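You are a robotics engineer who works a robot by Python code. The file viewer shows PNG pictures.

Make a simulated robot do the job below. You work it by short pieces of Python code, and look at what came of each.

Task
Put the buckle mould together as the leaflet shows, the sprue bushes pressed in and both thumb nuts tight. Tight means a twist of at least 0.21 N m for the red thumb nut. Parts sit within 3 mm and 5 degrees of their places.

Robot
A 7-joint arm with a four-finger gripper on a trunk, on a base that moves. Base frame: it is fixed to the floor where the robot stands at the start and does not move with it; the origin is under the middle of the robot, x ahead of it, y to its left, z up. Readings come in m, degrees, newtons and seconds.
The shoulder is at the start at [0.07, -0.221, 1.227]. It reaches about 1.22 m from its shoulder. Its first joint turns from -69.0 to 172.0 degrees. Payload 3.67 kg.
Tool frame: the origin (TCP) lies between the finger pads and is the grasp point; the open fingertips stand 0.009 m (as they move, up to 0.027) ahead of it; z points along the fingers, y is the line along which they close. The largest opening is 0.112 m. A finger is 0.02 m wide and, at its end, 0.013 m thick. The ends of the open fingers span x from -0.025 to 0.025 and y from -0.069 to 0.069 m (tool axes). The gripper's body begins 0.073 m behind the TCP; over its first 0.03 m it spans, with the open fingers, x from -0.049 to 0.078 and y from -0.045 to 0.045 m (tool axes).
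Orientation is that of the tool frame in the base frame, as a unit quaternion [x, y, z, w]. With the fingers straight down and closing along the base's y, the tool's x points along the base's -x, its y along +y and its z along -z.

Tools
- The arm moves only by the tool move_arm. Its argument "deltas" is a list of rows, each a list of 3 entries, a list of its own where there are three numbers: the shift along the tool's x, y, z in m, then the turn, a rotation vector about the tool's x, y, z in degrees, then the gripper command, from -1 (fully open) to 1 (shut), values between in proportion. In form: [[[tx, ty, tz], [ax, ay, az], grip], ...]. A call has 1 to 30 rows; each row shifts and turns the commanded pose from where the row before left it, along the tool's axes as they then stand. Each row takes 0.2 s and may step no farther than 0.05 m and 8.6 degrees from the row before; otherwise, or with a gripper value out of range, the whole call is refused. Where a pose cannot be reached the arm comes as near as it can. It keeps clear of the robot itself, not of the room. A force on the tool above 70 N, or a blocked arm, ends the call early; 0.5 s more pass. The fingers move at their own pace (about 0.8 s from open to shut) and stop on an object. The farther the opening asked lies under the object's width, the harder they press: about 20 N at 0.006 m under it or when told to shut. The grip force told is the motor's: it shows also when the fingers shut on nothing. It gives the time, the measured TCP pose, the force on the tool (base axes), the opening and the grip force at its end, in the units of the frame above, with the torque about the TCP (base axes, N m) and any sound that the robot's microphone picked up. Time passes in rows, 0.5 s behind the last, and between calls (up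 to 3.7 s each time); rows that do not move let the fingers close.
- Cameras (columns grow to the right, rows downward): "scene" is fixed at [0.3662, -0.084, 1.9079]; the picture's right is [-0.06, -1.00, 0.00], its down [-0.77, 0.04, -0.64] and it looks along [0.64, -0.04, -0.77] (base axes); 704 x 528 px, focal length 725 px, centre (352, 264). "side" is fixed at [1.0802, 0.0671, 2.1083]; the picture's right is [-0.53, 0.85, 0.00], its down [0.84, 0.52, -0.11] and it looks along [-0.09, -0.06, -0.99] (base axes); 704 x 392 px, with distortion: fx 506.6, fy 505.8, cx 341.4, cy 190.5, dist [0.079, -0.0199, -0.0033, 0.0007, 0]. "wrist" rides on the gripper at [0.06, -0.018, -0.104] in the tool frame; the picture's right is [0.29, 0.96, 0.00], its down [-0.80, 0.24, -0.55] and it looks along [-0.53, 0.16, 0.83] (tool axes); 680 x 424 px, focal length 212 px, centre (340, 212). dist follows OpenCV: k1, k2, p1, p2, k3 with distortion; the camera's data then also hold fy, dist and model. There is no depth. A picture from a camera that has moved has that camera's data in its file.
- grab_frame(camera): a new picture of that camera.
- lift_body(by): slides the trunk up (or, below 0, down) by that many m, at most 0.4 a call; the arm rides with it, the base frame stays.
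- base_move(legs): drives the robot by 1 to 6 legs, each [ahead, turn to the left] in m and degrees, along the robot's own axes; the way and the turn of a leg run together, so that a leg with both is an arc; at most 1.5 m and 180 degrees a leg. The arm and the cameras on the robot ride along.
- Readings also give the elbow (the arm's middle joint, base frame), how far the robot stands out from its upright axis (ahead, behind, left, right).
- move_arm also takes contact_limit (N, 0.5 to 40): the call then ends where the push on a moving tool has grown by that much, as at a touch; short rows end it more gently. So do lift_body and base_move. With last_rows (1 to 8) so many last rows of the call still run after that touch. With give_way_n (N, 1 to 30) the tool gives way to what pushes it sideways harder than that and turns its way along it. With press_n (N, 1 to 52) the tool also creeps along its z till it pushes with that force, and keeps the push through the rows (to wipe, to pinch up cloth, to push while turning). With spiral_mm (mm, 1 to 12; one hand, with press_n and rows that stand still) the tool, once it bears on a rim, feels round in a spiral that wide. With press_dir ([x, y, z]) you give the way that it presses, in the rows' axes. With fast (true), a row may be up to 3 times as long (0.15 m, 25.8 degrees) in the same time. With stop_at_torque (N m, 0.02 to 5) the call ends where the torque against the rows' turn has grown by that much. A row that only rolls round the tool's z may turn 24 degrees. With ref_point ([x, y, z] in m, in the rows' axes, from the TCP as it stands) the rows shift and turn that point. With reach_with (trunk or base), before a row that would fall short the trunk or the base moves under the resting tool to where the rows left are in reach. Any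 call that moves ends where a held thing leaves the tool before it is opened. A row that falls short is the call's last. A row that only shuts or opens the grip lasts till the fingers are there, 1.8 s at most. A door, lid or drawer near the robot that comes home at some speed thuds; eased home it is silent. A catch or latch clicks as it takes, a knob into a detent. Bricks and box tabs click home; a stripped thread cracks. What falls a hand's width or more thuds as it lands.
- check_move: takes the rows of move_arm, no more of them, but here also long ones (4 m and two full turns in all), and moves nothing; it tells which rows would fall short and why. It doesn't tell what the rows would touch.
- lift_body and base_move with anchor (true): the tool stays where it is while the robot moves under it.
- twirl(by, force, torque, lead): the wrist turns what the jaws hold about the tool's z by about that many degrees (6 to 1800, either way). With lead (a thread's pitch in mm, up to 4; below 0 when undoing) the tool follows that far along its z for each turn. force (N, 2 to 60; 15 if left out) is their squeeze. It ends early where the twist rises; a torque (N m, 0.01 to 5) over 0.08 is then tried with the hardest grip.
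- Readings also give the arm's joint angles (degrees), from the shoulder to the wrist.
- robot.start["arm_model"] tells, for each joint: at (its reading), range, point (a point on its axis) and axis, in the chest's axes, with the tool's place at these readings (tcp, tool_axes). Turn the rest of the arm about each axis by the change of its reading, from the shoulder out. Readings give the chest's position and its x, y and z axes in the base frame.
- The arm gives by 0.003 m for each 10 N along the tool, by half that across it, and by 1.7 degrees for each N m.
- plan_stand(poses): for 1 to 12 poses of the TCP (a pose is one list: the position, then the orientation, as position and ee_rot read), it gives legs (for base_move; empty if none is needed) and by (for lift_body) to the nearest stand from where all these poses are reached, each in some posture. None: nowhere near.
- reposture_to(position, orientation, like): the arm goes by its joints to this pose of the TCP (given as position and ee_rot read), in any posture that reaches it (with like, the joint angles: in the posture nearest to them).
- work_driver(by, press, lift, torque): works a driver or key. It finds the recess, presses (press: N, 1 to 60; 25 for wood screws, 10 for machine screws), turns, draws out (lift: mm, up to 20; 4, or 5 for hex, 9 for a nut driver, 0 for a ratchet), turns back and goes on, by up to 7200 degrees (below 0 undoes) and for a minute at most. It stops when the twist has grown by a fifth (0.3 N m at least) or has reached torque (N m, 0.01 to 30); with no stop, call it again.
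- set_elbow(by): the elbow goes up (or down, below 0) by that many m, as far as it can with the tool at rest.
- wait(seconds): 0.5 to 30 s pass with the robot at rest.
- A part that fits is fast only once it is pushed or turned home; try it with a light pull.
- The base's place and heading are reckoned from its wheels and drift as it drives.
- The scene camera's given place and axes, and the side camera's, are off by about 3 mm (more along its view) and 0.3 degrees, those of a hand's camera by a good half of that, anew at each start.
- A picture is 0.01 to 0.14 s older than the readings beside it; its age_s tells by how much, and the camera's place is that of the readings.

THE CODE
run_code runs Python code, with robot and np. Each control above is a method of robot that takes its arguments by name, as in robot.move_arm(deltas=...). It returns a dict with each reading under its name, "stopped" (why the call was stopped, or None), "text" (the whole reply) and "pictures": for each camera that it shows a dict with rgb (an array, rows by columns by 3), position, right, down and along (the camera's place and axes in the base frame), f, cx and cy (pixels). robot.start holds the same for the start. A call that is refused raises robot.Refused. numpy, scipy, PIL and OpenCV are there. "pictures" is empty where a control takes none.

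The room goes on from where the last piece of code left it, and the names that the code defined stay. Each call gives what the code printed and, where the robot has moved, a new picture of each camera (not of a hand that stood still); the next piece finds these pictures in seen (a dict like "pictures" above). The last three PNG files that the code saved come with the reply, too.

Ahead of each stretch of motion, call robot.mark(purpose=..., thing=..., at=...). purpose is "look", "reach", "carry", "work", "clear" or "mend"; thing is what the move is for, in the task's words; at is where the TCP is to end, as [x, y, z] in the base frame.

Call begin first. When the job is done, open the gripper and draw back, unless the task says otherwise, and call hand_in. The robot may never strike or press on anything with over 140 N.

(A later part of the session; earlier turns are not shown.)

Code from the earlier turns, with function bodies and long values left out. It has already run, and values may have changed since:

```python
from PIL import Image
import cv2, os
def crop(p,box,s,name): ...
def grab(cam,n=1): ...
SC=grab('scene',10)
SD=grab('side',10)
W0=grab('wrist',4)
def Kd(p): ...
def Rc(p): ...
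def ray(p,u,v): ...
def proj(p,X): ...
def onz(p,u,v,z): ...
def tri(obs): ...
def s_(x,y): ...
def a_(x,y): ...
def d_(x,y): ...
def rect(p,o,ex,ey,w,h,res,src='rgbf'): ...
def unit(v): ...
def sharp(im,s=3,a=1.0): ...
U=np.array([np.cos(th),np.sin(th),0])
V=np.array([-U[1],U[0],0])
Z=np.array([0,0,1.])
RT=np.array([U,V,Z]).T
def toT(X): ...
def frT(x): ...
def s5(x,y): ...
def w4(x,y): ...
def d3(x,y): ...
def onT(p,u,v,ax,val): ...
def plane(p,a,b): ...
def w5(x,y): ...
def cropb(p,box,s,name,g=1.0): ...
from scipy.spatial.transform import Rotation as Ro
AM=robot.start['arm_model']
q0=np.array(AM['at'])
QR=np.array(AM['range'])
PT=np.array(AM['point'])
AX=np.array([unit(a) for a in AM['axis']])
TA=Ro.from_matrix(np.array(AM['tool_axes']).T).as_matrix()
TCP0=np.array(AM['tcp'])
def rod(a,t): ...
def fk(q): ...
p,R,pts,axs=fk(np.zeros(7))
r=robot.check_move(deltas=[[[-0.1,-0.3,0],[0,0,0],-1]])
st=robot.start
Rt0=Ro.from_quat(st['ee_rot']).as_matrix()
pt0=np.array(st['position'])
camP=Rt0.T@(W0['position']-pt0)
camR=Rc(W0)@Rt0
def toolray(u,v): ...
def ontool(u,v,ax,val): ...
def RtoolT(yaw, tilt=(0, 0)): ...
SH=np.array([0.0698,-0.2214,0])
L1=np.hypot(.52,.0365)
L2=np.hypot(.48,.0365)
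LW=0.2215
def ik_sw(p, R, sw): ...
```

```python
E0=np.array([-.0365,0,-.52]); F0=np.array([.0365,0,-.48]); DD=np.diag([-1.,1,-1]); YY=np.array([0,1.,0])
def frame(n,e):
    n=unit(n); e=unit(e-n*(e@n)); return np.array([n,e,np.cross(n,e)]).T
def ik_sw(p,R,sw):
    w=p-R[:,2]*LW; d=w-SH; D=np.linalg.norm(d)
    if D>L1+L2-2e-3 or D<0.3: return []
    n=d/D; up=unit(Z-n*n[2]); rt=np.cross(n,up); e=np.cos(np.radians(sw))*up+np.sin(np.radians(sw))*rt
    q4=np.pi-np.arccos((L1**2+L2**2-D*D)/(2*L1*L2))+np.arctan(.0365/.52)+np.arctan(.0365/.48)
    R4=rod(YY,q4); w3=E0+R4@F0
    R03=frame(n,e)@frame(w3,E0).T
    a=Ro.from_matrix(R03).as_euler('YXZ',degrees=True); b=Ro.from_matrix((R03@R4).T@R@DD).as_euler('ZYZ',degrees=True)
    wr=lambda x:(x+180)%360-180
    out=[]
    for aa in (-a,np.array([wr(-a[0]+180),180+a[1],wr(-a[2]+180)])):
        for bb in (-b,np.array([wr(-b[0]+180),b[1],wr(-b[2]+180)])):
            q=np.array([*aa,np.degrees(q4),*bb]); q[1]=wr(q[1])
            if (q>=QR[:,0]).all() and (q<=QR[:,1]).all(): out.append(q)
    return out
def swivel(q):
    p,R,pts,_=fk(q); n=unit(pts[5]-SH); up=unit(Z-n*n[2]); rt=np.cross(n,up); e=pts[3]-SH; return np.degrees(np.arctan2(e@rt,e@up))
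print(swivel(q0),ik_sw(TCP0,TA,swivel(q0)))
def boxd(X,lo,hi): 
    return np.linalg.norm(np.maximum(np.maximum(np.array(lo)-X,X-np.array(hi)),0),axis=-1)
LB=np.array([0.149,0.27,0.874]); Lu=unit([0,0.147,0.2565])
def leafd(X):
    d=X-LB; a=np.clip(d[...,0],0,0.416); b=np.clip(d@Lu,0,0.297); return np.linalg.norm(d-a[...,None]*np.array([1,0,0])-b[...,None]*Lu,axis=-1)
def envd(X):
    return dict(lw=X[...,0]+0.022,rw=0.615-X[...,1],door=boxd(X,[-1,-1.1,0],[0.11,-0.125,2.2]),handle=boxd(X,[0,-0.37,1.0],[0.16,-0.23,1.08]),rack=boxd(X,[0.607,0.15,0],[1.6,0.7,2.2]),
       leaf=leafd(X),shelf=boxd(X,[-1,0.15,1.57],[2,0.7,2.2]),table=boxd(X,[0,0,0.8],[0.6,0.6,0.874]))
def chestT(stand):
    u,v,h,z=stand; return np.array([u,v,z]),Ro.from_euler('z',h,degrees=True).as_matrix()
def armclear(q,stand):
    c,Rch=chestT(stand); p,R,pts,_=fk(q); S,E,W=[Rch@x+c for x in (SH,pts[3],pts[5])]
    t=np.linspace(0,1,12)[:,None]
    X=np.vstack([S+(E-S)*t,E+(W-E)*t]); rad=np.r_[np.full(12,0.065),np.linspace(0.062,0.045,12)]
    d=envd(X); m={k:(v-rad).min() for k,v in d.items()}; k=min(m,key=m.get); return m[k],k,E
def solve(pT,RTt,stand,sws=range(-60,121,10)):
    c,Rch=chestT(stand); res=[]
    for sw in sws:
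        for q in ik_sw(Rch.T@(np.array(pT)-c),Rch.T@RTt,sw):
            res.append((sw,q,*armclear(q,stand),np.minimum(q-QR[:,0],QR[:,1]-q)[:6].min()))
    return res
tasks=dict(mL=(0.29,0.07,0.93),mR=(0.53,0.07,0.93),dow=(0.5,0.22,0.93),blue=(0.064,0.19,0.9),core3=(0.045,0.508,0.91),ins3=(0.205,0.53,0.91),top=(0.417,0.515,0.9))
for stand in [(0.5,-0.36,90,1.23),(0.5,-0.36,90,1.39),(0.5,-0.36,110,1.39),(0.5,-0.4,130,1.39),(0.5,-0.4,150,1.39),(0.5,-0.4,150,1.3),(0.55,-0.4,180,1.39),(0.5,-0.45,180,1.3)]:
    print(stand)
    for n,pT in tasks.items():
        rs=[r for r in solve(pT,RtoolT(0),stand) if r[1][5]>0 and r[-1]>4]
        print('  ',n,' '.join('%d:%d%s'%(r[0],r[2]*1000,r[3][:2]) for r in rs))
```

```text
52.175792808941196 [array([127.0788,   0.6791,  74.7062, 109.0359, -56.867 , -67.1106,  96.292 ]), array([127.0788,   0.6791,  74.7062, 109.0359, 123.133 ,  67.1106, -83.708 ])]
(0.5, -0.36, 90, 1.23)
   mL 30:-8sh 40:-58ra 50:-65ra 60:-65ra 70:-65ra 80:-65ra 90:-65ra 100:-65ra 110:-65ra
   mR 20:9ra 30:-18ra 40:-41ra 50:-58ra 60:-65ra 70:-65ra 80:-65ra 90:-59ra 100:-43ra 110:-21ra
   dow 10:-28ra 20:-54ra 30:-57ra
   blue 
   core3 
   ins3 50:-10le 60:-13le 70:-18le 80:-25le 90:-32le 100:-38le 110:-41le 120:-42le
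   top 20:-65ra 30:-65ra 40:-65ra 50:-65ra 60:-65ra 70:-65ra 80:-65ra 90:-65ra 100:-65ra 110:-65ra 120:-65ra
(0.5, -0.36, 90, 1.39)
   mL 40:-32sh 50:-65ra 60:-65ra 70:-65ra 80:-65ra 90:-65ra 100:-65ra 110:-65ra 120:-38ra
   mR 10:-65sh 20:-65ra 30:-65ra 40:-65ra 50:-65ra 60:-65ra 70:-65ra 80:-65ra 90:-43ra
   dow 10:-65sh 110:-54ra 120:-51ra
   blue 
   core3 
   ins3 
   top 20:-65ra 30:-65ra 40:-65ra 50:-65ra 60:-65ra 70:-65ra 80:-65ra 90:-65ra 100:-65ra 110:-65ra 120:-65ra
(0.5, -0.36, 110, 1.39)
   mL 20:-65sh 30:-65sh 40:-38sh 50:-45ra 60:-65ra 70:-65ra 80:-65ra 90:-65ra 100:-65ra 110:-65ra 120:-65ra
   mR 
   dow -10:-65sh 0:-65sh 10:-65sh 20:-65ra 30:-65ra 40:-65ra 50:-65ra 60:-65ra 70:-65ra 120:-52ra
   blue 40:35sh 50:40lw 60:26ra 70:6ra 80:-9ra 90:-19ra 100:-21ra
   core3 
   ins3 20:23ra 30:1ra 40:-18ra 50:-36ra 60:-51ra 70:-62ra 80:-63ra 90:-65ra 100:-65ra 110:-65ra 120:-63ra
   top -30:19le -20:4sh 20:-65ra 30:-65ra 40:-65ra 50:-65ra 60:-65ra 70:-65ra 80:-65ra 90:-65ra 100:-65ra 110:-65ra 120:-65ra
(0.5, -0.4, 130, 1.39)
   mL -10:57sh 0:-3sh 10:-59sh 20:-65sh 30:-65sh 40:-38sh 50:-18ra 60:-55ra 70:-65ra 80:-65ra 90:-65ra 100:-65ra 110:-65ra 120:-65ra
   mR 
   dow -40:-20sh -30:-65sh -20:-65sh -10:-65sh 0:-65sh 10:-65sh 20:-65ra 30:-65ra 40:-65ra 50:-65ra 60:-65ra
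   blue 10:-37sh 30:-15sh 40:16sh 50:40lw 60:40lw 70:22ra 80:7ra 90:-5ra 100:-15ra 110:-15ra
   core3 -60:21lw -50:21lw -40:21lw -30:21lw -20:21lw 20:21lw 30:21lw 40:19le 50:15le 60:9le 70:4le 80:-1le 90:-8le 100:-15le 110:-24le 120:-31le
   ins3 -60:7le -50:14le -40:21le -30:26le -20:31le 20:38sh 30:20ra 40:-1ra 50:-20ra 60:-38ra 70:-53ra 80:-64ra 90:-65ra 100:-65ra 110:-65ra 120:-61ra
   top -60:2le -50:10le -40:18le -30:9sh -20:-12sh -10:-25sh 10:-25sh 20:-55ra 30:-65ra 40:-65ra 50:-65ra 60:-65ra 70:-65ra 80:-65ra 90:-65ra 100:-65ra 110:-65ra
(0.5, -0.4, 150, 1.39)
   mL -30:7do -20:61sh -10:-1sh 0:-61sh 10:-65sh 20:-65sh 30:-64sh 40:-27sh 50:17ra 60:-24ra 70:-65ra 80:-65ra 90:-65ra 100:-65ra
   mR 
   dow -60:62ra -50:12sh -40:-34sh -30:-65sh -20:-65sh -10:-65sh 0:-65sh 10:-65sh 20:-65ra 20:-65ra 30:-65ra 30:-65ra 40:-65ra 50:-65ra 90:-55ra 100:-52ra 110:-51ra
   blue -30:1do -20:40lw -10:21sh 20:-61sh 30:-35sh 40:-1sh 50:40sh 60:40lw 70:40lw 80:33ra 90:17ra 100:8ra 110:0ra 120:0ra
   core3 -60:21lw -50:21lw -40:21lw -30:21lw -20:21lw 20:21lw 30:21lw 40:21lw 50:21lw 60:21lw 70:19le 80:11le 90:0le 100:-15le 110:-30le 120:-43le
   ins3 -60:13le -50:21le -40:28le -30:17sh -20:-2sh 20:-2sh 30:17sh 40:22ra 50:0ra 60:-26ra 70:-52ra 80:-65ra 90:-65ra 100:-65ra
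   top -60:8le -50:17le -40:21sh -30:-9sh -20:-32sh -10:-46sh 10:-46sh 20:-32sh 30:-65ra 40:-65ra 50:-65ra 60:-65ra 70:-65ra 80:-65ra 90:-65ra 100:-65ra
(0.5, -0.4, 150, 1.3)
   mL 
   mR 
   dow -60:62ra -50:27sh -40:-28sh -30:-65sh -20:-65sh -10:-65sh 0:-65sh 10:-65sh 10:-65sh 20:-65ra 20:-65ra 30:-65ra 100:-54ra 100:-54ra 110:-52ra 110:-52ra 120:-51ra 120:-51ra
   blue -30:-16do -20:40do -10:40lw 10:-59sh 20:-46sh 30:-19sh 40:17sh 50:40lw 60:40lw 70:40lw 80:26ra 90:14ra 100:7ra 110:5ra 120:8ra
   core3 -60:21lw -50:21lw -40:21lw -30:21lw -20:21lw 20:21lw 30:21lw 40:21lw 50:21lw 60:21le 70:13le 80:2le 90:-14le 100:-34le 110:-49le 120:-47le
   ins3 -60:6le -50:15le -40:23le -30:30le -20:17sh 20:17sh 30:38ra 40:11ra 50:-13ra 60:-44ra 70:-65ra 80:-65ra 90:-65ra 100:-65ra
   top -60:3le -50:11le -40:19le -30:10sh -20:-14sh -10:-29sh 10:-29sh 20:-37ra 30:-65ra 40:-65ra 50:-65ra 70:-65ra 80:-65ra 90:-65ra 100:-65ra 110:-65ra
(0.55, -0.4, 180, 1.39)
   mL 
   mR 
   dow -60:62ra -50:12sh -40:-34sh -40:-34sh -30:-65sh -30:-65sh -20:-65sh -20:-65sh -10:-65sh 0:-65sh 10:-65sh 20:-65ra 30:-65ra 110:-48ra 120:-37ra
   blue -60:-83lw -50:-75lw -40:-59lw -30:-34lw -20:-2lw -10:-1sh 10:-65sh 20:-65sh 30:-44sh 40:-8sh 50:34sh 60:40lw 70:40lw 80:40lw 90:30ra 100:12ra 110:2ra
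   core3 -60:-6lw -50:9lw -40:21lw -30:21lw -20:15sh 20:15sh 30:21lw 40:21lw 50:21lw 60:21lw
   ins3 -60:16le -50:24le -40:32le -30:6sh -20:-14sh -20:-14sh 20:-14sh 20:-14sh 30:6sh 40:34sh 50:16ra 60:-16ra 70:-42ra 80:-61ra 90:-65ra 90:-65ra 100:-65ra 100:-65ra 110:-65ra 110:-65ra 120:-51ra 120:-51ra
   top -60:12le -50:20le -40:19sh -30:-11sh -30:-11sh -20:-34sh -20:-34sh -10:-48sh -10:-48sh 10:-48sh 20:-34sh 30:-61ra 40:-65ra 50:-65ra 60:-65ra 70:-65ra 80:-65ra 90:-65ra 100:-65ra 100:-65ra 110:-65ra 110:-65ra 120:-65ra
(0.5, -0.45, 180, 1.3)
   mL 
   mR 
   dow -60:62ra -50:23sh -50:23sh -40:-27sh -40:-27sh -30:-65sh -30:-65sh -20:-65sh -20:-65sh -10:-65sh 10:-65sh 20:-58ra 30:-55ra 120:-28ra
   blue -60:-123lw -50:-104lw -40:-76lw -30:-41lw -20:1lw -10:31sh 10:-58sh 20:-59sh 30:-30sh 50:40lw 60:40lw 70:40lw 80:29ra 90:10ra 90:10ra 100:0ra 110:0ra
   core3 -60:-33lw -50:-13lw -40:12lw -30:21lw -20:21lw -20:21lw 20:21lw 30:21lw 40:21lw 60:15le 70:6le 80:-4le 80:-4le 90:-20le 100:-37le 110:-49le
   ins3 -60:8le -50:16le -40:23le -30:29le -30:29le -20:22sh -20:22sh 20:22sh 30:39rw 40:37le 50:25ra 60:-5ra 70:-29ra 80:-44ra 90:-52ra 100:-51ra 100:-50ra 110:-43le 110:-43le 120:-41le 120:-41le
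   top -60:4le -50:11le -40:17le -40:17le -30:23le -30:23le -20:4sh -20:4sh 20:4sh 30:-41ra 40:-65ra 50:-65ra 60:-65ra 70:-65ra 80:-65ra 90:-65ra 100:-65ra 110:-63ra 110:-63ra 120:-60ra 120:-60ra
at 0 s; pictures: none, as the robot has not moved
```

```python
import itertools,time
def quick(pT,stand,sw,zt=np.array([0,0,-1.])):
    c,Rch=chestT(stand); S=Rch@SH+c; W=np.array(pT)-zt*LW; d=W-S; D=np.linalg.norm(d)
    if D>0.985 or D<0.41: return None
    n=d/D; a=(L1**2-L2**2+D*D)/(2*D); h=np.sqrt(L1**2-a*a); up=unit(Z-n*n[2]); rt=np.cross(n,up)
    sw=np.radians(np.atleast_1d(sw))[:,None]; E=S+a*n+h*(np.cos(sw)*up+np.sin(sw)*rt)
    t=np.linspace(0,1,10)[None,:,None]
    X=np.concatenate([S+(E[:,None]-S)*t,E[:,None]+(W-E[:,None])*t[:,:-1]],1); rad=np.r_[np.full(10,0.065),np.linspace(0.062,0.045,10)[:-1]]
    dd=envd(X); return np.min([ (v-rad).min(1) for v in dd.values()],0)
SW=np.arange(-40,101,10)
t0=time.time(); res=[]
tasks=dict(mL=(0.29,0.07,0.96),mR=(0.53,0.07,0.96),dow=(0.52,0.22,0.93),blue=(0.064,0.19,0.9),core3=(0.045,0.508,0.91),ins3=(0.205,0.53,0.91),top=(0.417,0.515,0.9))
for u,v,h in itertools.product((0.45,0.52,0.6,0.7),(-0.34,-0.4,-0.46,-0.52,-0.6),(70,90,110,130,150,170,190)):
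    best={}
    for n,pT in tasks.items():
        b=(-1,None,None)
        for z in (1.1,1.2,1.3,1.39):
            m=quick(pT,(u,v,h,z),SW)
            if m is None: continue
            # robust over +-10 deg swivel
            mm=np.minimum(np.minimum(m[:-2],m[2:]),m[1:-1]); 
            for i in np.argsort(-mm)[:6]:
                if mm[i]<=b[0]: break
                c,Rch=chestT((u,v,h,z))
                qs=ik_sw(Rch.T@(np.array(pT)-c),Rch.T@RtoolT(0),SW[i+1])+ik_sw(Rch.T@(np.array(pT)-c),Rch.T@RtoolT(90),SW[i+1])
                if any(np.minimum(q-QR[:,0],QR[:,1]-q)[:6].min()>4 for q in qs): b=(mm[i],z,SW[i+1]);break
        best[n]=b
    res.append((min(b[0] for b in best.values()),(u,v,h),best))
res.sort(key=lambda r:-r[0]); print(time.time()-t0)
for r in res[:14]: print(r[1],' '.join('%s:%d/%s/%s'%(k,b[0]*1000,b[1],b[2]) for k,b in r[2].items()))
print()
res.sort(key=lambda r:-min(b[0] for k,b in r[2].items() if k!='top'))
for r in res[:14]: print(r[1],' '.join('%s:%d/%s/%s'%(k,b[0]*1000,b[1],b[2]) for k,b in r[2].items()))
print()
res.sort(key=lambda r:-r[2]['top'][0])
for r in res[:8]: print(r[1],' '.join('%s:%d/%s/%s'%(k,b[0]*1000,b[1],b[2]) for k,b in r[2].items()))
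```

```text
10.584739685058594
(0.52, -0.52, 170) mL:96/1.1/-10 mR:38/1.39/60 dow:58/1.1/-30 blue:72/1.1/30 core3:36/1.39/-10 ins3:33/1.39/10 top:21/1.3/0
(0.45, -0.52, 150) mL:103/1.1/-10 mR:52/1.39/90 dow:57/1.1/-30 blue:72/1.1/30 core3:36/1.39/-10 ins3:31/1.39/10 top:20/1.3/0
(0.52, -0.52, 150) mL:162/1.1/0 mR:42/1.39/90 dow:53/1.1/-30 blue:75/1.1/30 core3:23/1.3/-30 ins3:25/1.39/10 top:18/1.39/-20
(0.6, -0.52, 170) mL:149/1.1/-10 mR:42/1.39/90 dow:53/1.1/-30 blue:75/1.1/30 core3:24/1.3/-30 ins3:26/1.39/10 top:18/1.3/-10
(0.45, -0.6, 170) mL:98/1.1/50 mR:84/1.2/-20 dow:60/1.1/-30 blue:63/1.1/20 core3:32/1.3/-20 ins3:13/1.39/10 top:12/1.39/0
(0.52, -0.6, 170) mL:121/1.2/0 mR:92/1.1/-20 dow:57/1.1/-30 blue:73/1.1/40 core3:16/1.1/-30 ins3:6/1.39/10 top:11/1.39/0
(0.45, -0.6, 190) mL:46/1.39/50 mR:87/1.2/-20 dow:62/1.2/-30 blue:78/1.1/50 core3:33/1.39/0 ins3:9/1.39/0 top:3/1.39/0
(0.52, -0.6, 190) mL:83/1.3/0 mR:73/1.3/-10 dow:60/1.1/-30 blue:74/1.1/40 core3:31/1.2/-30 ins3:3/1.39/0 top:4/1.39/0
(0.45, -0.52, 170) mL:-15/1.39/-20 mR:38/1.39/40 dow:61/1.1/-30 blue:62/1.1/20 core3:37/1.39/10 ins3:31/1.3/10 top:21/1.3/0
(0.45, -0.34, 70) mL:91/1.1/20 mR:66/1.1/10 dow:-8/1.1/0 blue:-1000/None/None core3:-1000/None/None ins3:-1000/None/None top:-1000/None/None
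(0.45, -0.34, 90) mL:144/1.1/0 mR:-59/1.39/90 dow:12/1.1/-10 blue:-1000/None/None core3:-1000/None/None ins3:4/1.3/30 top:-26/1.39/0
(0.45, -0.34, 110) mL:49/1.1/10 mR:-1000/None/None dow:41/1.1/-20 blue:59/1.1/20 core3:26/1.39/10 ins3:33/1.3/0 top:15/1.2/-20
(0.45, -0.34, 130) mL:-51/1.39/60 mR:-1000/None/None dow:-65/1.39/-30 blue:57/1.1/-10 core3:39/1.3/20 ins3:29/1.1/10 top:18/1.1/-10
(0.45, -0.34, 150) mL:-1000/None/None mR:-1000/None/None dow:-1000/None/None blue:65/1.39/70 core3:39/1.39/50 ins3:34/1.1/20 top:11/1.1/-20

(0.52, -0.52, 170) mL:96/1.1/-10 mR:38/1.39/60 dow:58/1.1/-30 blue:72/1.1/30 core3:36/1.39/-10 ins3:33/1.39/10 top:21/1.3/0
(0.45, -0.52, 150) mL:103/1.1/-10 mR:52/1.39/90 dow:57/1.1/-30 blue:72/1.1/30 core3:36/1.39/-10 ins3:31/1.39/10 top:20/1.3/0
(0.6, -0.52, 170) mL:149/1.1/-10 mR:42/1.39/90 dow:53/1.1/-30 blue:75/1.1/30 core3:24/1.3/-30 ins3:26/1.39/10 top:18/1.3/-10
(0.52, -0.52, 150) mL:162/1.1/0 mR:42/1.39/90 dow:53/1.1/-30 blue:75/1.1/30 core3:23/1.3/-30 ins3:25/1.39/10 top:18/1.39/-20
(0.45, -0.6, 170) mL:98/1.1/50 mR:84/1.2/-20 dow:60/1.1/-30 blue:63/1.1/20 core3:32/1.3/-20 ins3:13/1.39/10 top:12/1.39/0
(0.45, -0.6, 190) mL:46/1.39/50 mR:87/1.2/-20 dow:62/1.2/-30 blue:78/1.1/50 core3:33/1.39/0 ins3:9/1.39/0 top:3/1.39/0
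(0.52, -0.6, 170) mL:121/1.2/0 mR:92/1.1/-20 dow:57/1.1/-30 blue:73/1.1/40 core3:16/1.1/-30 ins3:6/1.39/10 top:11/1.39/0
(0.52, -0.6, 190) mL:83/1.3/0 mR:73/1.3/-10 dow:60/1.1/-30 blue:74/1.1/40 core3:31/1.2/-30 ins3:3/1.39/0 top:4/1.39/0
(0.45, -0.52, 170) mL:-15/1.39/-20 mR:38/1.39/40 dow:61/1.1/-30 blue:62/1.1/20 core3:37/1.39/10 ins3:31/1.3/10 top:21/1.3/0
(0.45, -0.34, 70) mL:91/1.1/20 mR:66/1.1/10 dow:-8/1.1/0 blue:-1000/None/None core3:-1000/None/None ins3:-1000/None/None top:-1000/None/None
(0.45, -0.34, 90) mL:144/1.1/0 mR:-59/1.39/90 dow:12/1.1/-10 blue:-1000/None/None core3:-1000/None/None ins3:4/1.3/30 top:-26/1.39/0
(0.45, -0.34, 110) mL:49/1.1/10 mR:-1000/None/None dow:41/1.1/-20 blue:59/1.1/20 core3:26/1.39/10 ins3:33/1.3/0 top:15/1.2/-20
(0.45, -0.34, 130) mL:-51/1.39/60 mR:-1000/None/None dow:-65/1.39/-30 blue:57/1.1/-10 core3:39/1.3/20 ins3:29/1.1/10 top:18/1.1/-10
(0.45, -0.34, 150) mL:-1000/None/None mR:-1000/None/None dow:-1000/None/None blue:65/1.39/70 core3:39/1.39/50 ins3:34/1.1/20 top:11/1.1/-20

(0.45, -0.52, 190) mL:-29/1.39/-20 mR:-1000/None/None dow:64/1.1/-30 blue:73/1.1/40 core3:37/1.39/20 ins3:33/1.39/0 top:21/1.39/-10
(0.45, -0.52, 170) mL:-15/1.39/-20 mR:38/1.39/40 dow:61/1.1/-30 blue:62/1.1/20 core3:37/1.39/10 ins3:31/1.3/10 top:21/1.3/0
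(0.6, -0.52, 190) mL:50/1.2/-10 mR:-1000/None/None dow:57/1.1/-30 blue:72/1.1/30 core3:35/1.39/-20 ins3:26/1.39/10 top:21/1.39/0
(0.52, -0.52, 170) mL:96/1.1/-10 mR:38/1.39/60 dow:58/1.1/-30 blue:72/1.1/30 core3:36/1.39/-10 ins3:33/1.39/10 top:21/1.3/0
(0.45, -0.4, 170) mL:-1000/None/None mR:-1000/None/None dow:-60/1.3/40 blue:57/1.39/70 core3:34/1.3/40 ins3:32/1.1/10 top:20/1.1/0
(0.52, -0.52, 190) mL:41/1.3/-10 mR:-1000/None/None dow:61/1.1/-30 blue:69/1.1/30 core3:37/1.39/10 ins3:31/1.39/10 top:20/1.39/0
(0.45, -0.52, 150) mL:103/1.1/-10 mR:52/1.39/90 dow:57/1.1/-30 blue:72/1.1/30 core3:36/1.39/-10 ins3:31/1.39/10 top:20/1.3/0
(0.45, -0.46, 150) mL:-2/1.39/-20 mR:-1000/None/None dow:58/1.1/-30 blue:56/1.1/0 core3:40/1.39/10 ins3:35/1.3/30 top:20/1.2/0
at 0 s; pictures: none, as the robot has not moved
```

```python
def shelfd(X):
    # unknown shelf: z>=1.52 and V>=0.25-0.523(z-1.6)
    v=X[...,1]; z=X[...,2]; c=np.array([0.292,1.52]); t=unit([-0.523,1]); n=np.array([-t[1],t[0]])
    dv=v-c[0]; dz=z-c[1]; a=dv*t[0]+dz*t[1]
    d1=np.where(a>0,dv*n[0]+dz*n[1],np.hypot(dv,dz)); return np.where(dv>0,-dz,d1)
def envd(X):
    return dict(lw=X[...,0]+0.022,rw=0.615-X[...,1],door=boxd(X,[-1,-1.1,0],[0.11,-0.125,2.2]),handle=boxd(X,[0,-0.37,1.0],[0.16,-0.23,1.08]),rack=boxd(X,[0.607,0.15,0],[1.6,0.7,2.2]),
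       leaf=leafd(X),shelf=shelfd(X),table=boxd(X,[0,0,0.8],[0.6,0.6,0.874]),opp=boxd(X,[-1,-2,0],[0.63,-1.07,2.2]))
F=(0.70,-0.62,145,1.227); B=(0.47,-0.459,145,1.3)
for stand,names in((F,['mL','mR','dow','blue']),(B,['core3','ins3','top'])):
  for n in names:
    for yaw in (270,):
        print(n,yaw)
        for r in solve(tasks[n],RtoolT(yaw),stand,range(-20,41,20)):
            if r[1][5]<0: print('   ',r[0],r[1].round(0),int(r[2]*1000),r[3],r[4].round(2))
mask=np.zeros((424,680),np.uint8)
cv2.fillPoly(mask,[np.array([(0,420),(60,345),(130,290),(100,200),(85,135),(240,115),(245,250),(270,288),(430,310),(405,240),(450,183),(555,250),(530,340),(610,424)])],1)
S0=(1.138,-0.5235,148.33,1.227)
def camsees(q,stand,X):
    c,Rch=chestT(stand); p,R,_,_=fk(q); p=Rch@p+c; R=Rch@R
    Y=((X-p)@R-camP)@camR.T; u=340+212.4*Y[:,0]/Y[:,2]; v=212+212.4*Y[:,1]/Y[:,2]
    ok=(Y[:,2]>0)&(u>3)&(u<676)&(v>3)&(v<421); 
    return np.array([o and not mask[int(b),int(a)] for o,a,b in zip(ok,u,v)])
Xs=np.array([[u,0.61,z] for z in (1.5,1.6,1.7,1.8) for u in (0.05,0.2,0.35)])
Rtr=Ro.from_euler('z',-20,degrees=True).as_matrix()@DD
qs=ik_sw(np.array([0.52,-0.27,-0.11]),Rtr,5); print(qs); qT=[q for q in qs if q[5]<0][0]
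for t in np.linspace(0,1,11):
    q=q0+(qT-q0)*t; p,R,pts,_=fk(q); c,Rch=chestT(S0); print(round(t,1),(Rch@p+c).round(2),(Rch@R[:,2]).round(2),armclear(q,S0)[:2],camsees(q,S0,Xs).astype(int))
```

```text
mL 270
    -20 [132.  -8. -20. 104.  35. -36.  18.] 187 door [ 0.4  -0.22  1.55]
    0 [136.   7.  -7. 104.  -0. -31.  46.] 219 door [ 0.49 -0.13  1.57]
    20 [136.  22.   6. 104. -35. -36.  74.] 123 rack [ 0.58 -0.04  1.55]
    40 [132.  36.  22. 104. -59. -48.  90.] 44 rack [0.66 0.04 1.49]
mR 270
    -20 [139.   1. -32. 125.  49. -27. -17.] 66 rack [ 0.49 -0.17  1.6 ]
    0 [147.  16. -23. 125.  -0. -19.  27.] 66 rack [ 0.62 -0.1   1.62]
    20 [153.  32. -15. 125. -49. -27.  71.] 57 rack [ 0.75 -0.03  1.6 ]
    40 [157.  49.  -8. 125. -70. -43.  87.] 42 rack [0.86 0.02 1.53]
dow 270
    -20 [130.  10. -35. 104.  37. -34.  -8.] 42 rack [ 0.5  -0.07  1.53]
    0 [138.  23. -24. 104.  -0. -29.  22.] 3 rack [ 0.62 -0.02  1.56]
    20 [144.  38. -14. 104. -37. -34.  52.] -42 rack [0.74 0.02 1.53]
    40 [147.  53.  -3. 104. -62. -47.  68.] -51 rack [0.84 0.06 1.47]
blue 270
    -20 [108.  -4. -20.  54.  24. -57.  39.] 40 lw [ 0.34 -0.13  1.35]
    0 [109.   5.  -2.  54.  -0. -55.  50.] 40 lw [ 0.38 -0.08  1.36]
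    20 [108.  13.  17.  54. -24. -57.  61.] 40 lw [ 0.43 -0.03  1.35]
    40 [104.  21.  36.  54. -46. -63.  70.] 40 lw [0.47 0.02 1.32]
core3 270
    -20 [106.  11. -24.  58.  25. -51.  21.] 21 lw [0.2  0.14 1.41]
    0 [108.  20.  -7.  58.   0. -49.  34.] 21 lw [0.26 0.19 1.42]
    20 [108.  30.  11.  58. -25. -51.  46.] 21 lw [0.32 0.22 1.41]
    40 [104.  38.  31.  58. -49. -57.  56.] 19 leaf [0.38 0.25 1.37]
ins3 270
    -20 [112.  18. -28.  72.  29. -44.   6.] 27 leaf [0.26 0.18 1.45]
    0 [116.  29. -13.  72.  -0. -41.  24.] 28 shelf [0.34 0.21 1.47]
    20 [118.  40.   3.  72. -29. -44.  41.] 15 shelf [0.43 0.25 1.45]
    40 [114.  51.  21.  72. -53. -52.  53.] 31 rack [0.5  0.27 1.41]
top 270
    -20 [119.  28. -36.  86.  34. -36. -15.] 19 shelf [0.36 0.21 1.49]
    0 [127.  39. -25.  86.  -0. -32.   9.] -8 shelf [0.46 0.23 1.51]
    20 [133.  52. -15.  86. -34. -36.  33.] -27 rack [0.57 0.25 1.49]
    40 [137.  65.  -3.  86. -60. -47.  48.] -65 rack [0.66 0.25 1.44]
[array([166.3212,   5.9017,  -3.6547, 133.1031,  -8.9061, -33.1364,  22.5127])]
0.0 [ 0.6  -0.5   1.14] [ 0.  0. -1.] (np.float64(0.18706822113596028), 'rack') [0 0 0 0 0 0 0 0 0 0 0 0]
0.1 [ 0.55 -0.45  1.12] [-0.23  0.06 -0.97] (np.float64(0.19146805760477076), 'rack') [0 0 0 0 0 0 0 0 0 0 0 0]
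0.2 [ 0.51 -0.39  1.11] [-0.42  0.09 -0.9 ] (np.float64(0.1962115802126287), 'rack') [0 0 0 0 0 0 0 0 0 0 0 0]
0.3 [ 0.49 -0.35  1.11] [-0.55  0.09 -0.83] (np.float64(0.20135338064031122), 'rack') [0 0 0 0 0 0 0 0 0 0 0 0]
0.4 [ 0.48 -0.3   1.11] [-0.63  0.05 -0.78] (np.float64(0.2069538567079538), 'rack') [0 0 0 0 0 0 0 0 0 0 0 0]
0.5 [ 0.5  -0.26  1.12] [-0.65 -0.01 -0.76] (np.float64(0.21307525140026912), 'rack') [0 0 0 0 0 0 0 0 0 0 0 0]
0.6 [ 0.53 -0.21  1.11] [-0.61 -0.05 -0.79] (np.float64(0.21977770881082043), 'rack') [0 0 0 0 0 0 0 0 0 0 0 0]
0.7 [ 0.59 -0.17  1.11] [-0.52 -0.08 -0.85] (np.float64(0.2271155015966993), 'rack') [0 0 0 0 0 0 0 0 0 0 0 0]
0.8 [ 0.66 -0.12  1.11] [-0.38 -0.07 -0.92] (np.float64(0.20441580327321895), 'rack') [0 0 0 0 0 0 0 0 0 0 0 0]
0.9 [ 0.74 -0.07  1.11] [-0.2  -0.04 -0.98] (np.float64(0.16165875440489824), 'rack') [0 0 0 0 0 0 0 0 0 0 0 0]
1.0 [ 0.84 -0.02  1.12] [-0.  0. -1.] (np.float64(0.12572840203664126), 'rack') [0 0 0 0 0 0 0 0 0 0 0 0]
at 0 s; pictures: none, as the robot has not moved
```

```python
def legpath(s,legs,n=12):
    u,v,h,z=s; out=[]
    for d,a in legs:
        for i in range(n):
            hm=np.radians(h+a/n/2); u+=d/n*np.cos(hm); v+=d/n*np.sin(hm); h+=a/n; out.append((u,v,h,z))
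    return out
HP=np.array([[x,y,z] for x in(-.025,.025) for y in(-.075,.075) for z in(0.02,-.05)]+[[x,y,z] for x in(-.05,.085) for y in(-.05,.05) for z in(-.073,-.13)]+[[x,y,-.25] for x in(-.045,.045) for y in(-.045,.045)])
def handclear(q,stand):
    c,Rch=chestT(stand); p,R,_,_=fk(q); X=(HP@R.T+p)@Rch.T+c; d=envd(X); m={k:v.min() for k,v in d.items()}; k=min(m,key=m.get); return m[k],k
F=(0.607,-0.5935,132,1.227); B=(0.46,-0.43,132,1.3)
def legs3(s,g,turn):
    d=np.array(g[:2])-s[:2]; ch=np.degrees(np.arctan2(d[1],d[0]))%360; L=np.linalg.norm(d)
    t=np.radians(abs(turn)); arc=L*(t/2)/np.sin(t/2) if t>1e-6 else L
    return [[0,ch-turn/2-s[2]],[arc,turn],[0,g[2]-(ch+turn/2)]]
legs=legs3(S0,F,-80); print(legs); path=legpath(S0,legs); print(path[-1])
out=[]
for wy in (-0.15,-0.22):
 for tilt in (30,40,50):
  for az in range(-150,31,20):
    for yaw in range(-120,121,20):
        a=np.radians(az); R=Ro.from_rotvec(np.radians(tilt)*np.array([np.sin(a),-np.cos(a),0])).as_matrix()@Ro.from_euler('z',yaw,degrees=True).as_matrix()@DD
        w=np.array([0.52,wy,0.12]); qs=[q for q in ik_sw(w+R[:,2]*LW,R,5) if q[5]<-20 and abs(q[4])<120]
        if not qs: continue
        q=qs[0]; sv=[camsees(q,s,Xs).sum() for s in (S0,path[11],path[-1])]
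        if max(sv)<9: continue
        cl=min([handclear(q,s) for s in [S0]+path[::2]]+[armclear(q,s)[:2] for s in [S0]+path[::4]])
        out.append((wy,tilt,az,yaw,sv,round(cl[0],3),cl[1],q.round(0)))
for o in out: print(o)
```

```text
[[0, np.float64(79.17981315862599)], [np.float64(0.5817087764224208), -80], [0, np.float64(-15.509813158626002)]]
(np.float64(0.606700341214112), np.float64(-0.5935395030414542), np.float64(132.0000000000002), 1.227)
(-0.15, 50, -90, -80, [np.int64(0), np.int64(9), np.int64(0)], np.float64(0.068), 'rack', array([166.,   2.,  11., 132., -62., -66., 134.]))
(-0.22, 40, -110, -80, [np.int64(0), np.int64(9), np.int64(0)], np.float64(0.064), 'rack', array([167.,   4.,   3., 133., -48., -63., 116.]))
(-0.22, 50, -90, -80, [np.int64(0), np.int64(9), np.int64(0)], np.float64(0.008), 'rack', array([167.,   4.,   3., 133., -68., -62., 131.]))
at 0 s; pictures: none, as the robot has not moved
```

```python
def mkR(tilt,az,yaw):
    a=np.radians(az); return Ro.from_rotvec(np.radians(tilt)*np.array([np.sin(a),-np.cos(a),0])).as_matrix()@Ro.from_euler('z',yaw,degrees=True).as_matrix()@DD
for tilt,az,yaw in [(42,-110,-80),(45,-110,-70),(45,-110,-60),(45,-100,-75),(45,-120,-70),(45,-120,-60)]:
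    R=mkR(tilt,az,yaw); w=np.array([0.54,-0.19,0.10]); q=[q for q in ik_sw(w+R[:,2]*LW,R,5) if q[5]<-20][0]
    cl=min([handclear(q,s) for s in [S0]+path]+[armclear(q,s)[:2] for s in [S0]+path])
    cj=min([min(handclear(q0+(q-q0)*t,S0),armclear(q0+(q-q0)*t,S0)[:2]) for t in np.linspace(0,1,20)])
    print(tilt,az,yaw,q.round(0),camsees(q,path[11],Xs).astype(int),cl,cj,handclear(q,F))
```

```text
42 -110 -80 [163.   3.   6. 131. -48. -64. 120.] [0 1 1 0 1 1 1 1 1 0 1 0] (np.float64(0.07461995674876906), 'rack') (np.float64(0.07461995674876906), 'rack') (np.float64(0.14059948017302928), 'rack')
45 -110 -70 [163.   3.   6. 131. -50. -67. 111.] [0 1 1 1 1 1 1 1 0 1 0 0] (np.float64(0.07655583507108042), 'door') (np.float64(0.07745541280716525), 'rack') (np.float64(0.14137059579026967), 'rack')
45 -110 -60 [163.   3.   6. 131. -50. -67. 101.] [1 1 0 1 0 0 1 0 0 0 0 0] (np.float64(0.07160240606169986), 'door') (np.float64(0.08769679115317583), 'rack') (np.float64(0.1515917688716634), 'rack')
45 -100 -75 [163.   3.   6. 131. -56. -63. 121.] [0 1 1 1 1 0 1 1 0 1 1 0] (np.float64(0.05329024869994656), 'rack') (np.float64(0.05329024869994656), 'rack') (np.float64(0.1369761746629306), 'rack')
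45 -120 -70 [163.   3.   6. 131. -43. -70. 105.] [0 1 1 1 1 1 1 1 0 1 1 0] (np.float64(0.0762923712447947), 'door') (np.float64(0.10185529686740344), 'rack') (np.float64(0.1533813977400935), 'rack')
45 -120 -60 [163.   3.   6. 131. -43. -70.  95.] [1 1 1 1 1 0 1 0 0 0 0 0] (np.float64(0.07170781949258075), 'door') (np.float64(0.11279745837461405), 'rack') (np.float64(0.16464617191853856), 'rack')
at 0 s; pictures: none, as the robot has not moved
```

```python
LOG=[]
def upd(r,show=True):
    global CUR
    CUR=r; LOG.append({k:v for k,v in r.items() if k!='pictures'})
    if show:
        print('t',r.get('time_s'),'stop',r['stopped'],'pos',np.round(r['position'],4),'F',r['force'],'T',r['ft_torque'],'w',r['gripper_width'],r['finger_force'],'q',r['joint angles'],'sw %.0f'%swivel(np.array(r['joint angles'])))
    return r
R=mkR(45,-120,-72); w=np.array([0.54,-0.19,0.10]); q=[q for q in ik_sw(w+R[:,2]*LW,R,5) if q[5]<-20][0]
pp=w+R[:,2]*LW+np.array([0,0,1.2271])
robot.mark(purpose='look',thing='wall shelf over the table',at=pp.tolist())
r=upd(robot.reposture_to(position=pp.tolist(),orientation=Ro.from_matrix(R).as_quat().tolist(),like=q.tolist())); print(r['text'])
if r['stopped'] is None and abs(np.array(r['joint angles'])-q).max()<25:
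    c,Rch=chestT(F); robot.mark(purpose='reach',thing='dowel pin',at=frT(Rch@fk(q)[0]+c).tolist())
    r=upd(robot.base_move(legs=[[0,float(legs[0][1])]])); print(r['text'])
```

```text
t 7.1 stop None pos [ 0.4618 -0.3256  1.1697] F [-0.2, -0.6, -0.6] T [-0.03, 0.0, 0.02] w 0.1121 0.0 q [162.9, 4.3, 6.6, 131.1, -43.4, -70.8, 108.0] sw 6
time_s: 7.1
position: [0.4618, -0.3256, 1.1697]
ee_rot: [0.544, 0.748, -0.379, 0.041]
force: [-0.2, -0.6, -0.6]
ft_torque: [-0.03, 0.0, 0.02]
gripper_width: 0.1121
finger_force: 0.0
joint angles: [162.9, 4.3, 6.6, 131.1, -43.4, -70.8, 108.0]
elbow: [0.2576, -0.2565, 1.7112]
trunk travel left (down, up): [-0.675, 0.165]
robot x, y, heading: [0.0004, -0.0013, 0.1]
stands out: [0.611, 0.28, 0.3, 0.359]
chest position: [-0.0004, 0.0005, 1.2269]
chest axes: [[1.0, 0.0, -0.0001], [0.0, 1.0, 0.0001], [0.0001, -0.0001, 1.0]]
t 10.9 stop None pos [0.4069 0.3934 1.1702] F [0.3, -0.3, -0.2] T [0.0, 0.01, 0.02] w 0.1121 0.0 q [162.6, 4.5, 6.7, 131.1, -43.5, -70.9, 108.2] sw 6
time_s: 10.9
position: [0.4069, 0.3934, 1.1702]
ee_rot: [-0.059, 0.923, -0.267, 0.272]
force: [0.3, -0.3, -0.2]
ft_torque: [0.0, 0.01, 0.02]
gripper_width: 0.1121
finger_force: 0.0
joint angles: [162.6, 4.5, 6.7, 131.1, -43.5, -70.9, 108.2]
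elbow: [0.3021, 0.208, 1.7129]
trunk travel left (down, up): [-0.676, 0.164]
robot x, y, heading: [-0.0014, -0.0014, 79.3]
stands out: [0.611, 0.28, 0.3, 0.36]
chest position: [0.0003, -0.0001, 1.2277]
chest axes: [[0.1863, 0.9825, 0.0001], [-0.9825, 0.1863, 0.0006], [0.0005, -0.0002, 1.0]]
at 11 s; pictures: scene, wrist, side
```

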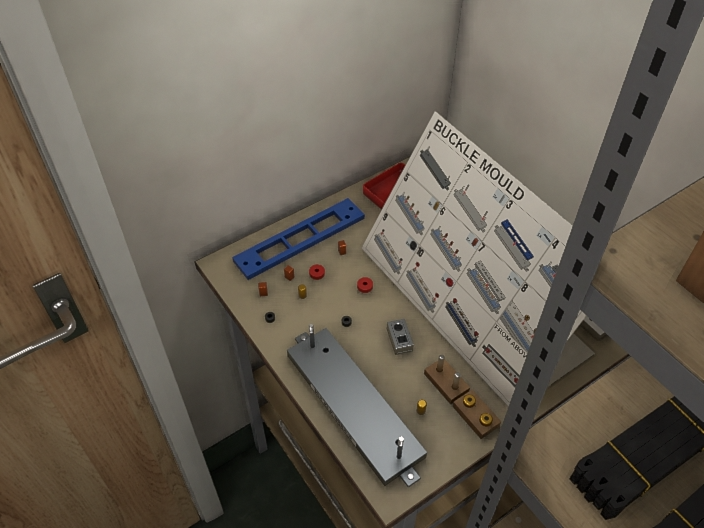

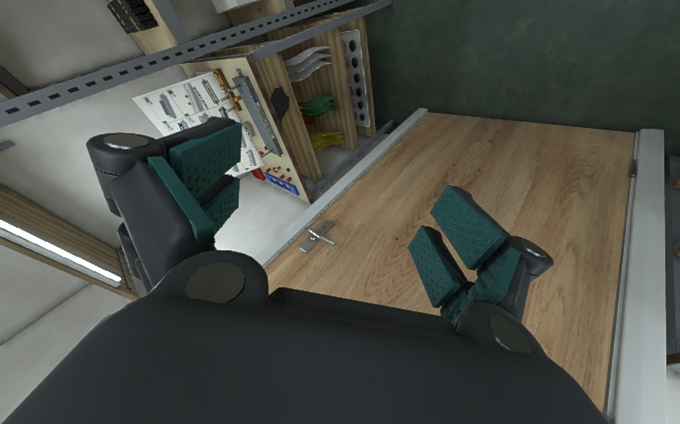

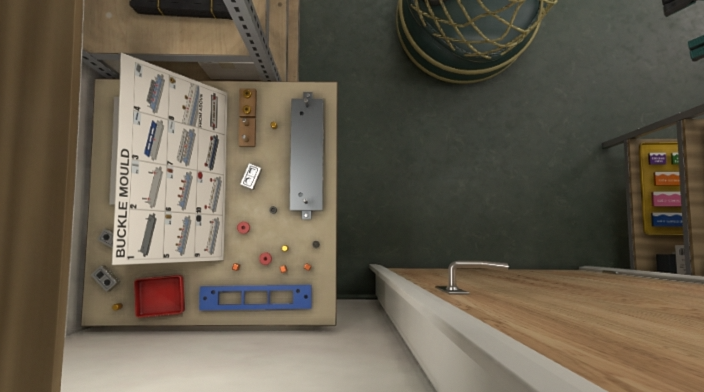

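```python
W1=grab('wrist',4); SC=grab('scene',16); SD=grab('side',16)
cropb(W1,(0,130,200,360),5,'a.png')
for uv in [(0,184),(100,243),(0,237),(125,297),(0,224),(118,280),(8,147)]:
    print(uv,[onT(W1,*uv,1,v).round(3) for v in (0.61,0.4,0.3,0.2)])
im=W1['rgb'].copy()
Image.fromarray(rect(SC,frT([0,0.34,0.886]),U,-V,0.62,0.36,0.0004)).save('b.png')
Image.fromarray(rect(SD,frT([0,0.62,0.886]),U,-V,0.62,0.64,0.0005)).save('c.png')
```

```text
(0, 184) [array([0.466, 0.61 , 1.603]), array([0.498, 0.4  , 1.543]), array([0.513, 0.3  , 1.514]), array([0.528, 0.2  , 1.486])]
(100, 243) [array([0.116, 0.61 , 1.608]), array([0.203, 0.4  , 1.547]), array([0.245, 0.3  , 1.518]), array([0.286, 0.2  , 1.489])]
(0, 237) [array([0.324, 0.61 , 1.747]), array([0.379, 0.4  , 1.664]), array([0.404, 0.3  , 1.625]), array([0.43 , 0.2  , 1.585])]
(125, 297) [array([-0.19 ,  0.61 ,  1.766]), array([-0.054,  0.4  ,  1.68 ]), array([0.01 , 0.3  , 1.639]), array([0.075, 0.2  , 1.598])]
(0, 224) [array([0.36, 0.61, 1.71]), array([0.409, 0.4  , 1.633]), array([0.432, 0.3  , 1.597]), array([0.455, 0.2  , 1.56 ])]
(118, 280) [array([-0.087,  0.61 ,  1.709]), array([0.032, 0.4  , 1.633]), array([0.089, 0.3  , 1.596]), array([0.146, 0.2  , 1.56 ])]
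(8, 147) [array([0.549, 0.61 , 1.497]), array([0.568, 0.4  , 1.454]), array([0.577, 0.3  , 1.434]), array([0.586, 0.2  , 1.413])]
at 11 s; pictures: a.png, b.png, c.png
```

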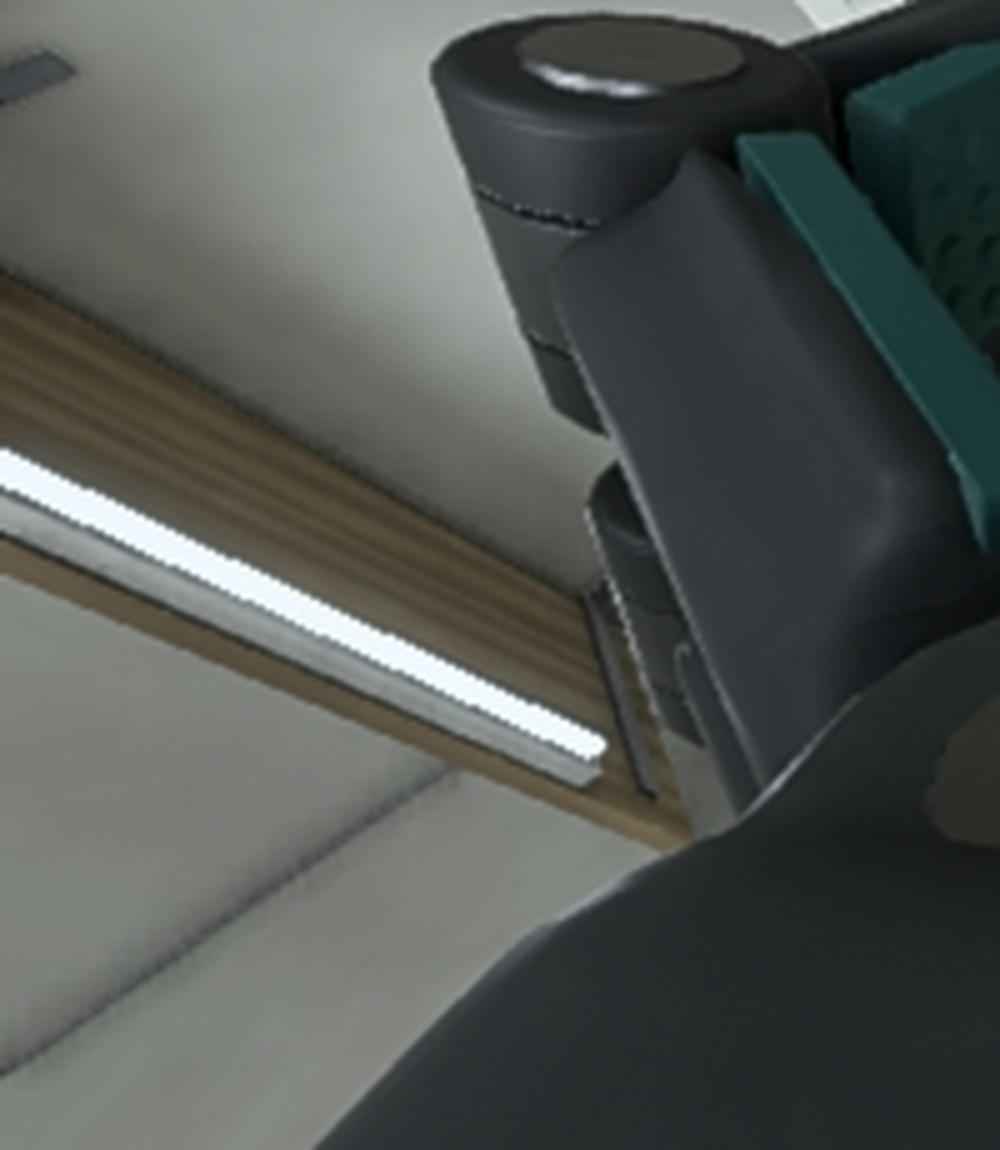

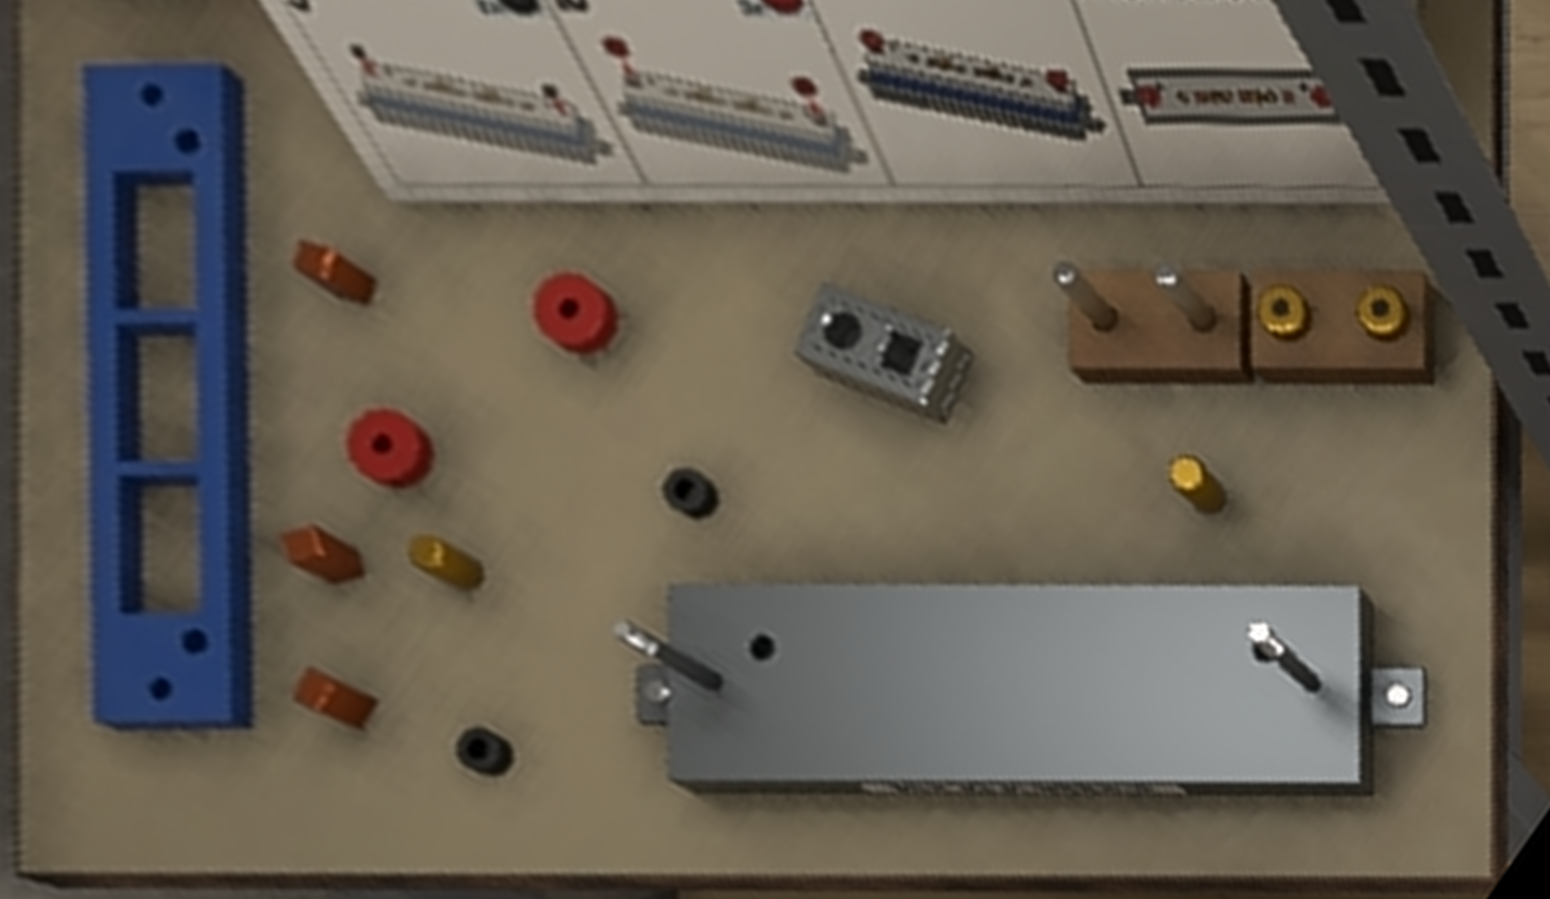

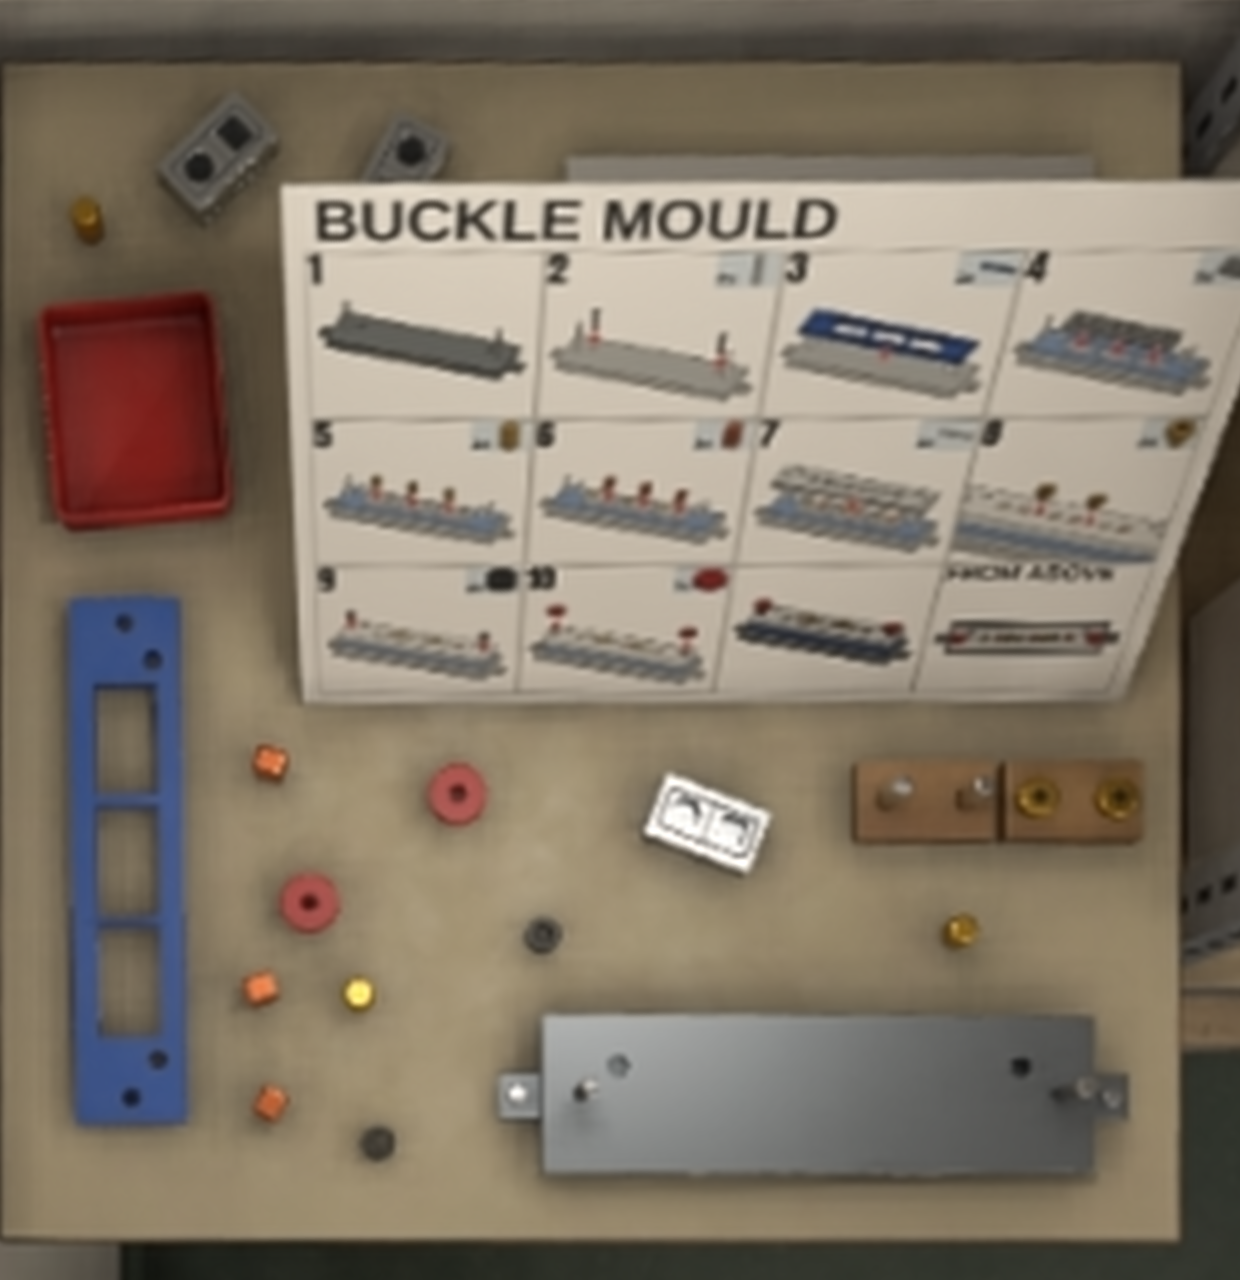

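```python
def shelfd(X): return np.minimum(boxd(X,[-1,0.24,1.57],[2,0.7,1.64]),boxd(X,[0.53,0.58,1.49],[0.58,0.7,1.64]))
def stand(r=None):
    r=r or CUR; c=toT(r['chest position']); x=np.array(r['chest axes'][0])@RT; return (c[0],c[1],np.degrees(np.arctan2(x[1],x[0]))%360,c[2])
print(stand()); lg=legs3(stand(),F,-80); print(lg)
c,Rch=chestT(F); robot.mark(purpose='reach',thing='dowel pin',at=frT(Rch@fk(np.array(CUR['joint angles']))[0]+c).tolist())
r=upd(robot.base_move(legs=[[float(a),float(b)] for a,b in lg[1:]])); print(r['text']); print(stand())
```

```text
(np.float64(1.1378416361921846), np.float64(-0.5232097389646839), np.float64(227.59314105550408), np.float64(1.2277))
[[0, np.float64(-0.050321761020143185)], [np.float64(0.5815795515388865), -80], [0, np.float64(-15.542819294483934)]]
t 15.7 stop None pos [ 0.7734 -0.099   1.1695] F [-0.1, 0.5, -0.2] T [0.0, 0.0, 0.04] w 0.1121 0.1 q [162.7, 4.3, 6.6, 131.2, -43.5, -70.8, 108.1] sw 6
time_s: 15.7
position: [0.7734, -0.099, 1.1695]
ee_rot: [0.638, 0.668, -0.383, -0.012]
force: [-0.1, 0.5, -0.2]
ft_torque: [0.0, 0.0, 0.04]
gripper_width: 0.1121
finger_force: 0.1
joint angles: [162.7, 4.3, 6.6, 131.2, -43.5, -70.8, 108.1]
elbow: [0.5967, 0.0199, 1.711]
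trunk travel left (down, up): [-0.676, 0.164]
robot x, y, heading: [0.4138, 0.334, -15.3]
stands out: [0.611, 0.28, 0.3, 0.359]
chest position: [0.4137, 0.3371, 1.2277]
chest axes: [[0.9647, -0.2634, -0.0004], [0.2634, 0.9647, -0.0004], [0.0005, 0.0003, 1.0]]
cut short: leg 1
(np.float64(0.6089638310521602), np.float64(-0.593150193855044), np.float64(133.05829844082933), np.float64(1.2277))
at 16 s; pictures: scene, wrist, side
```

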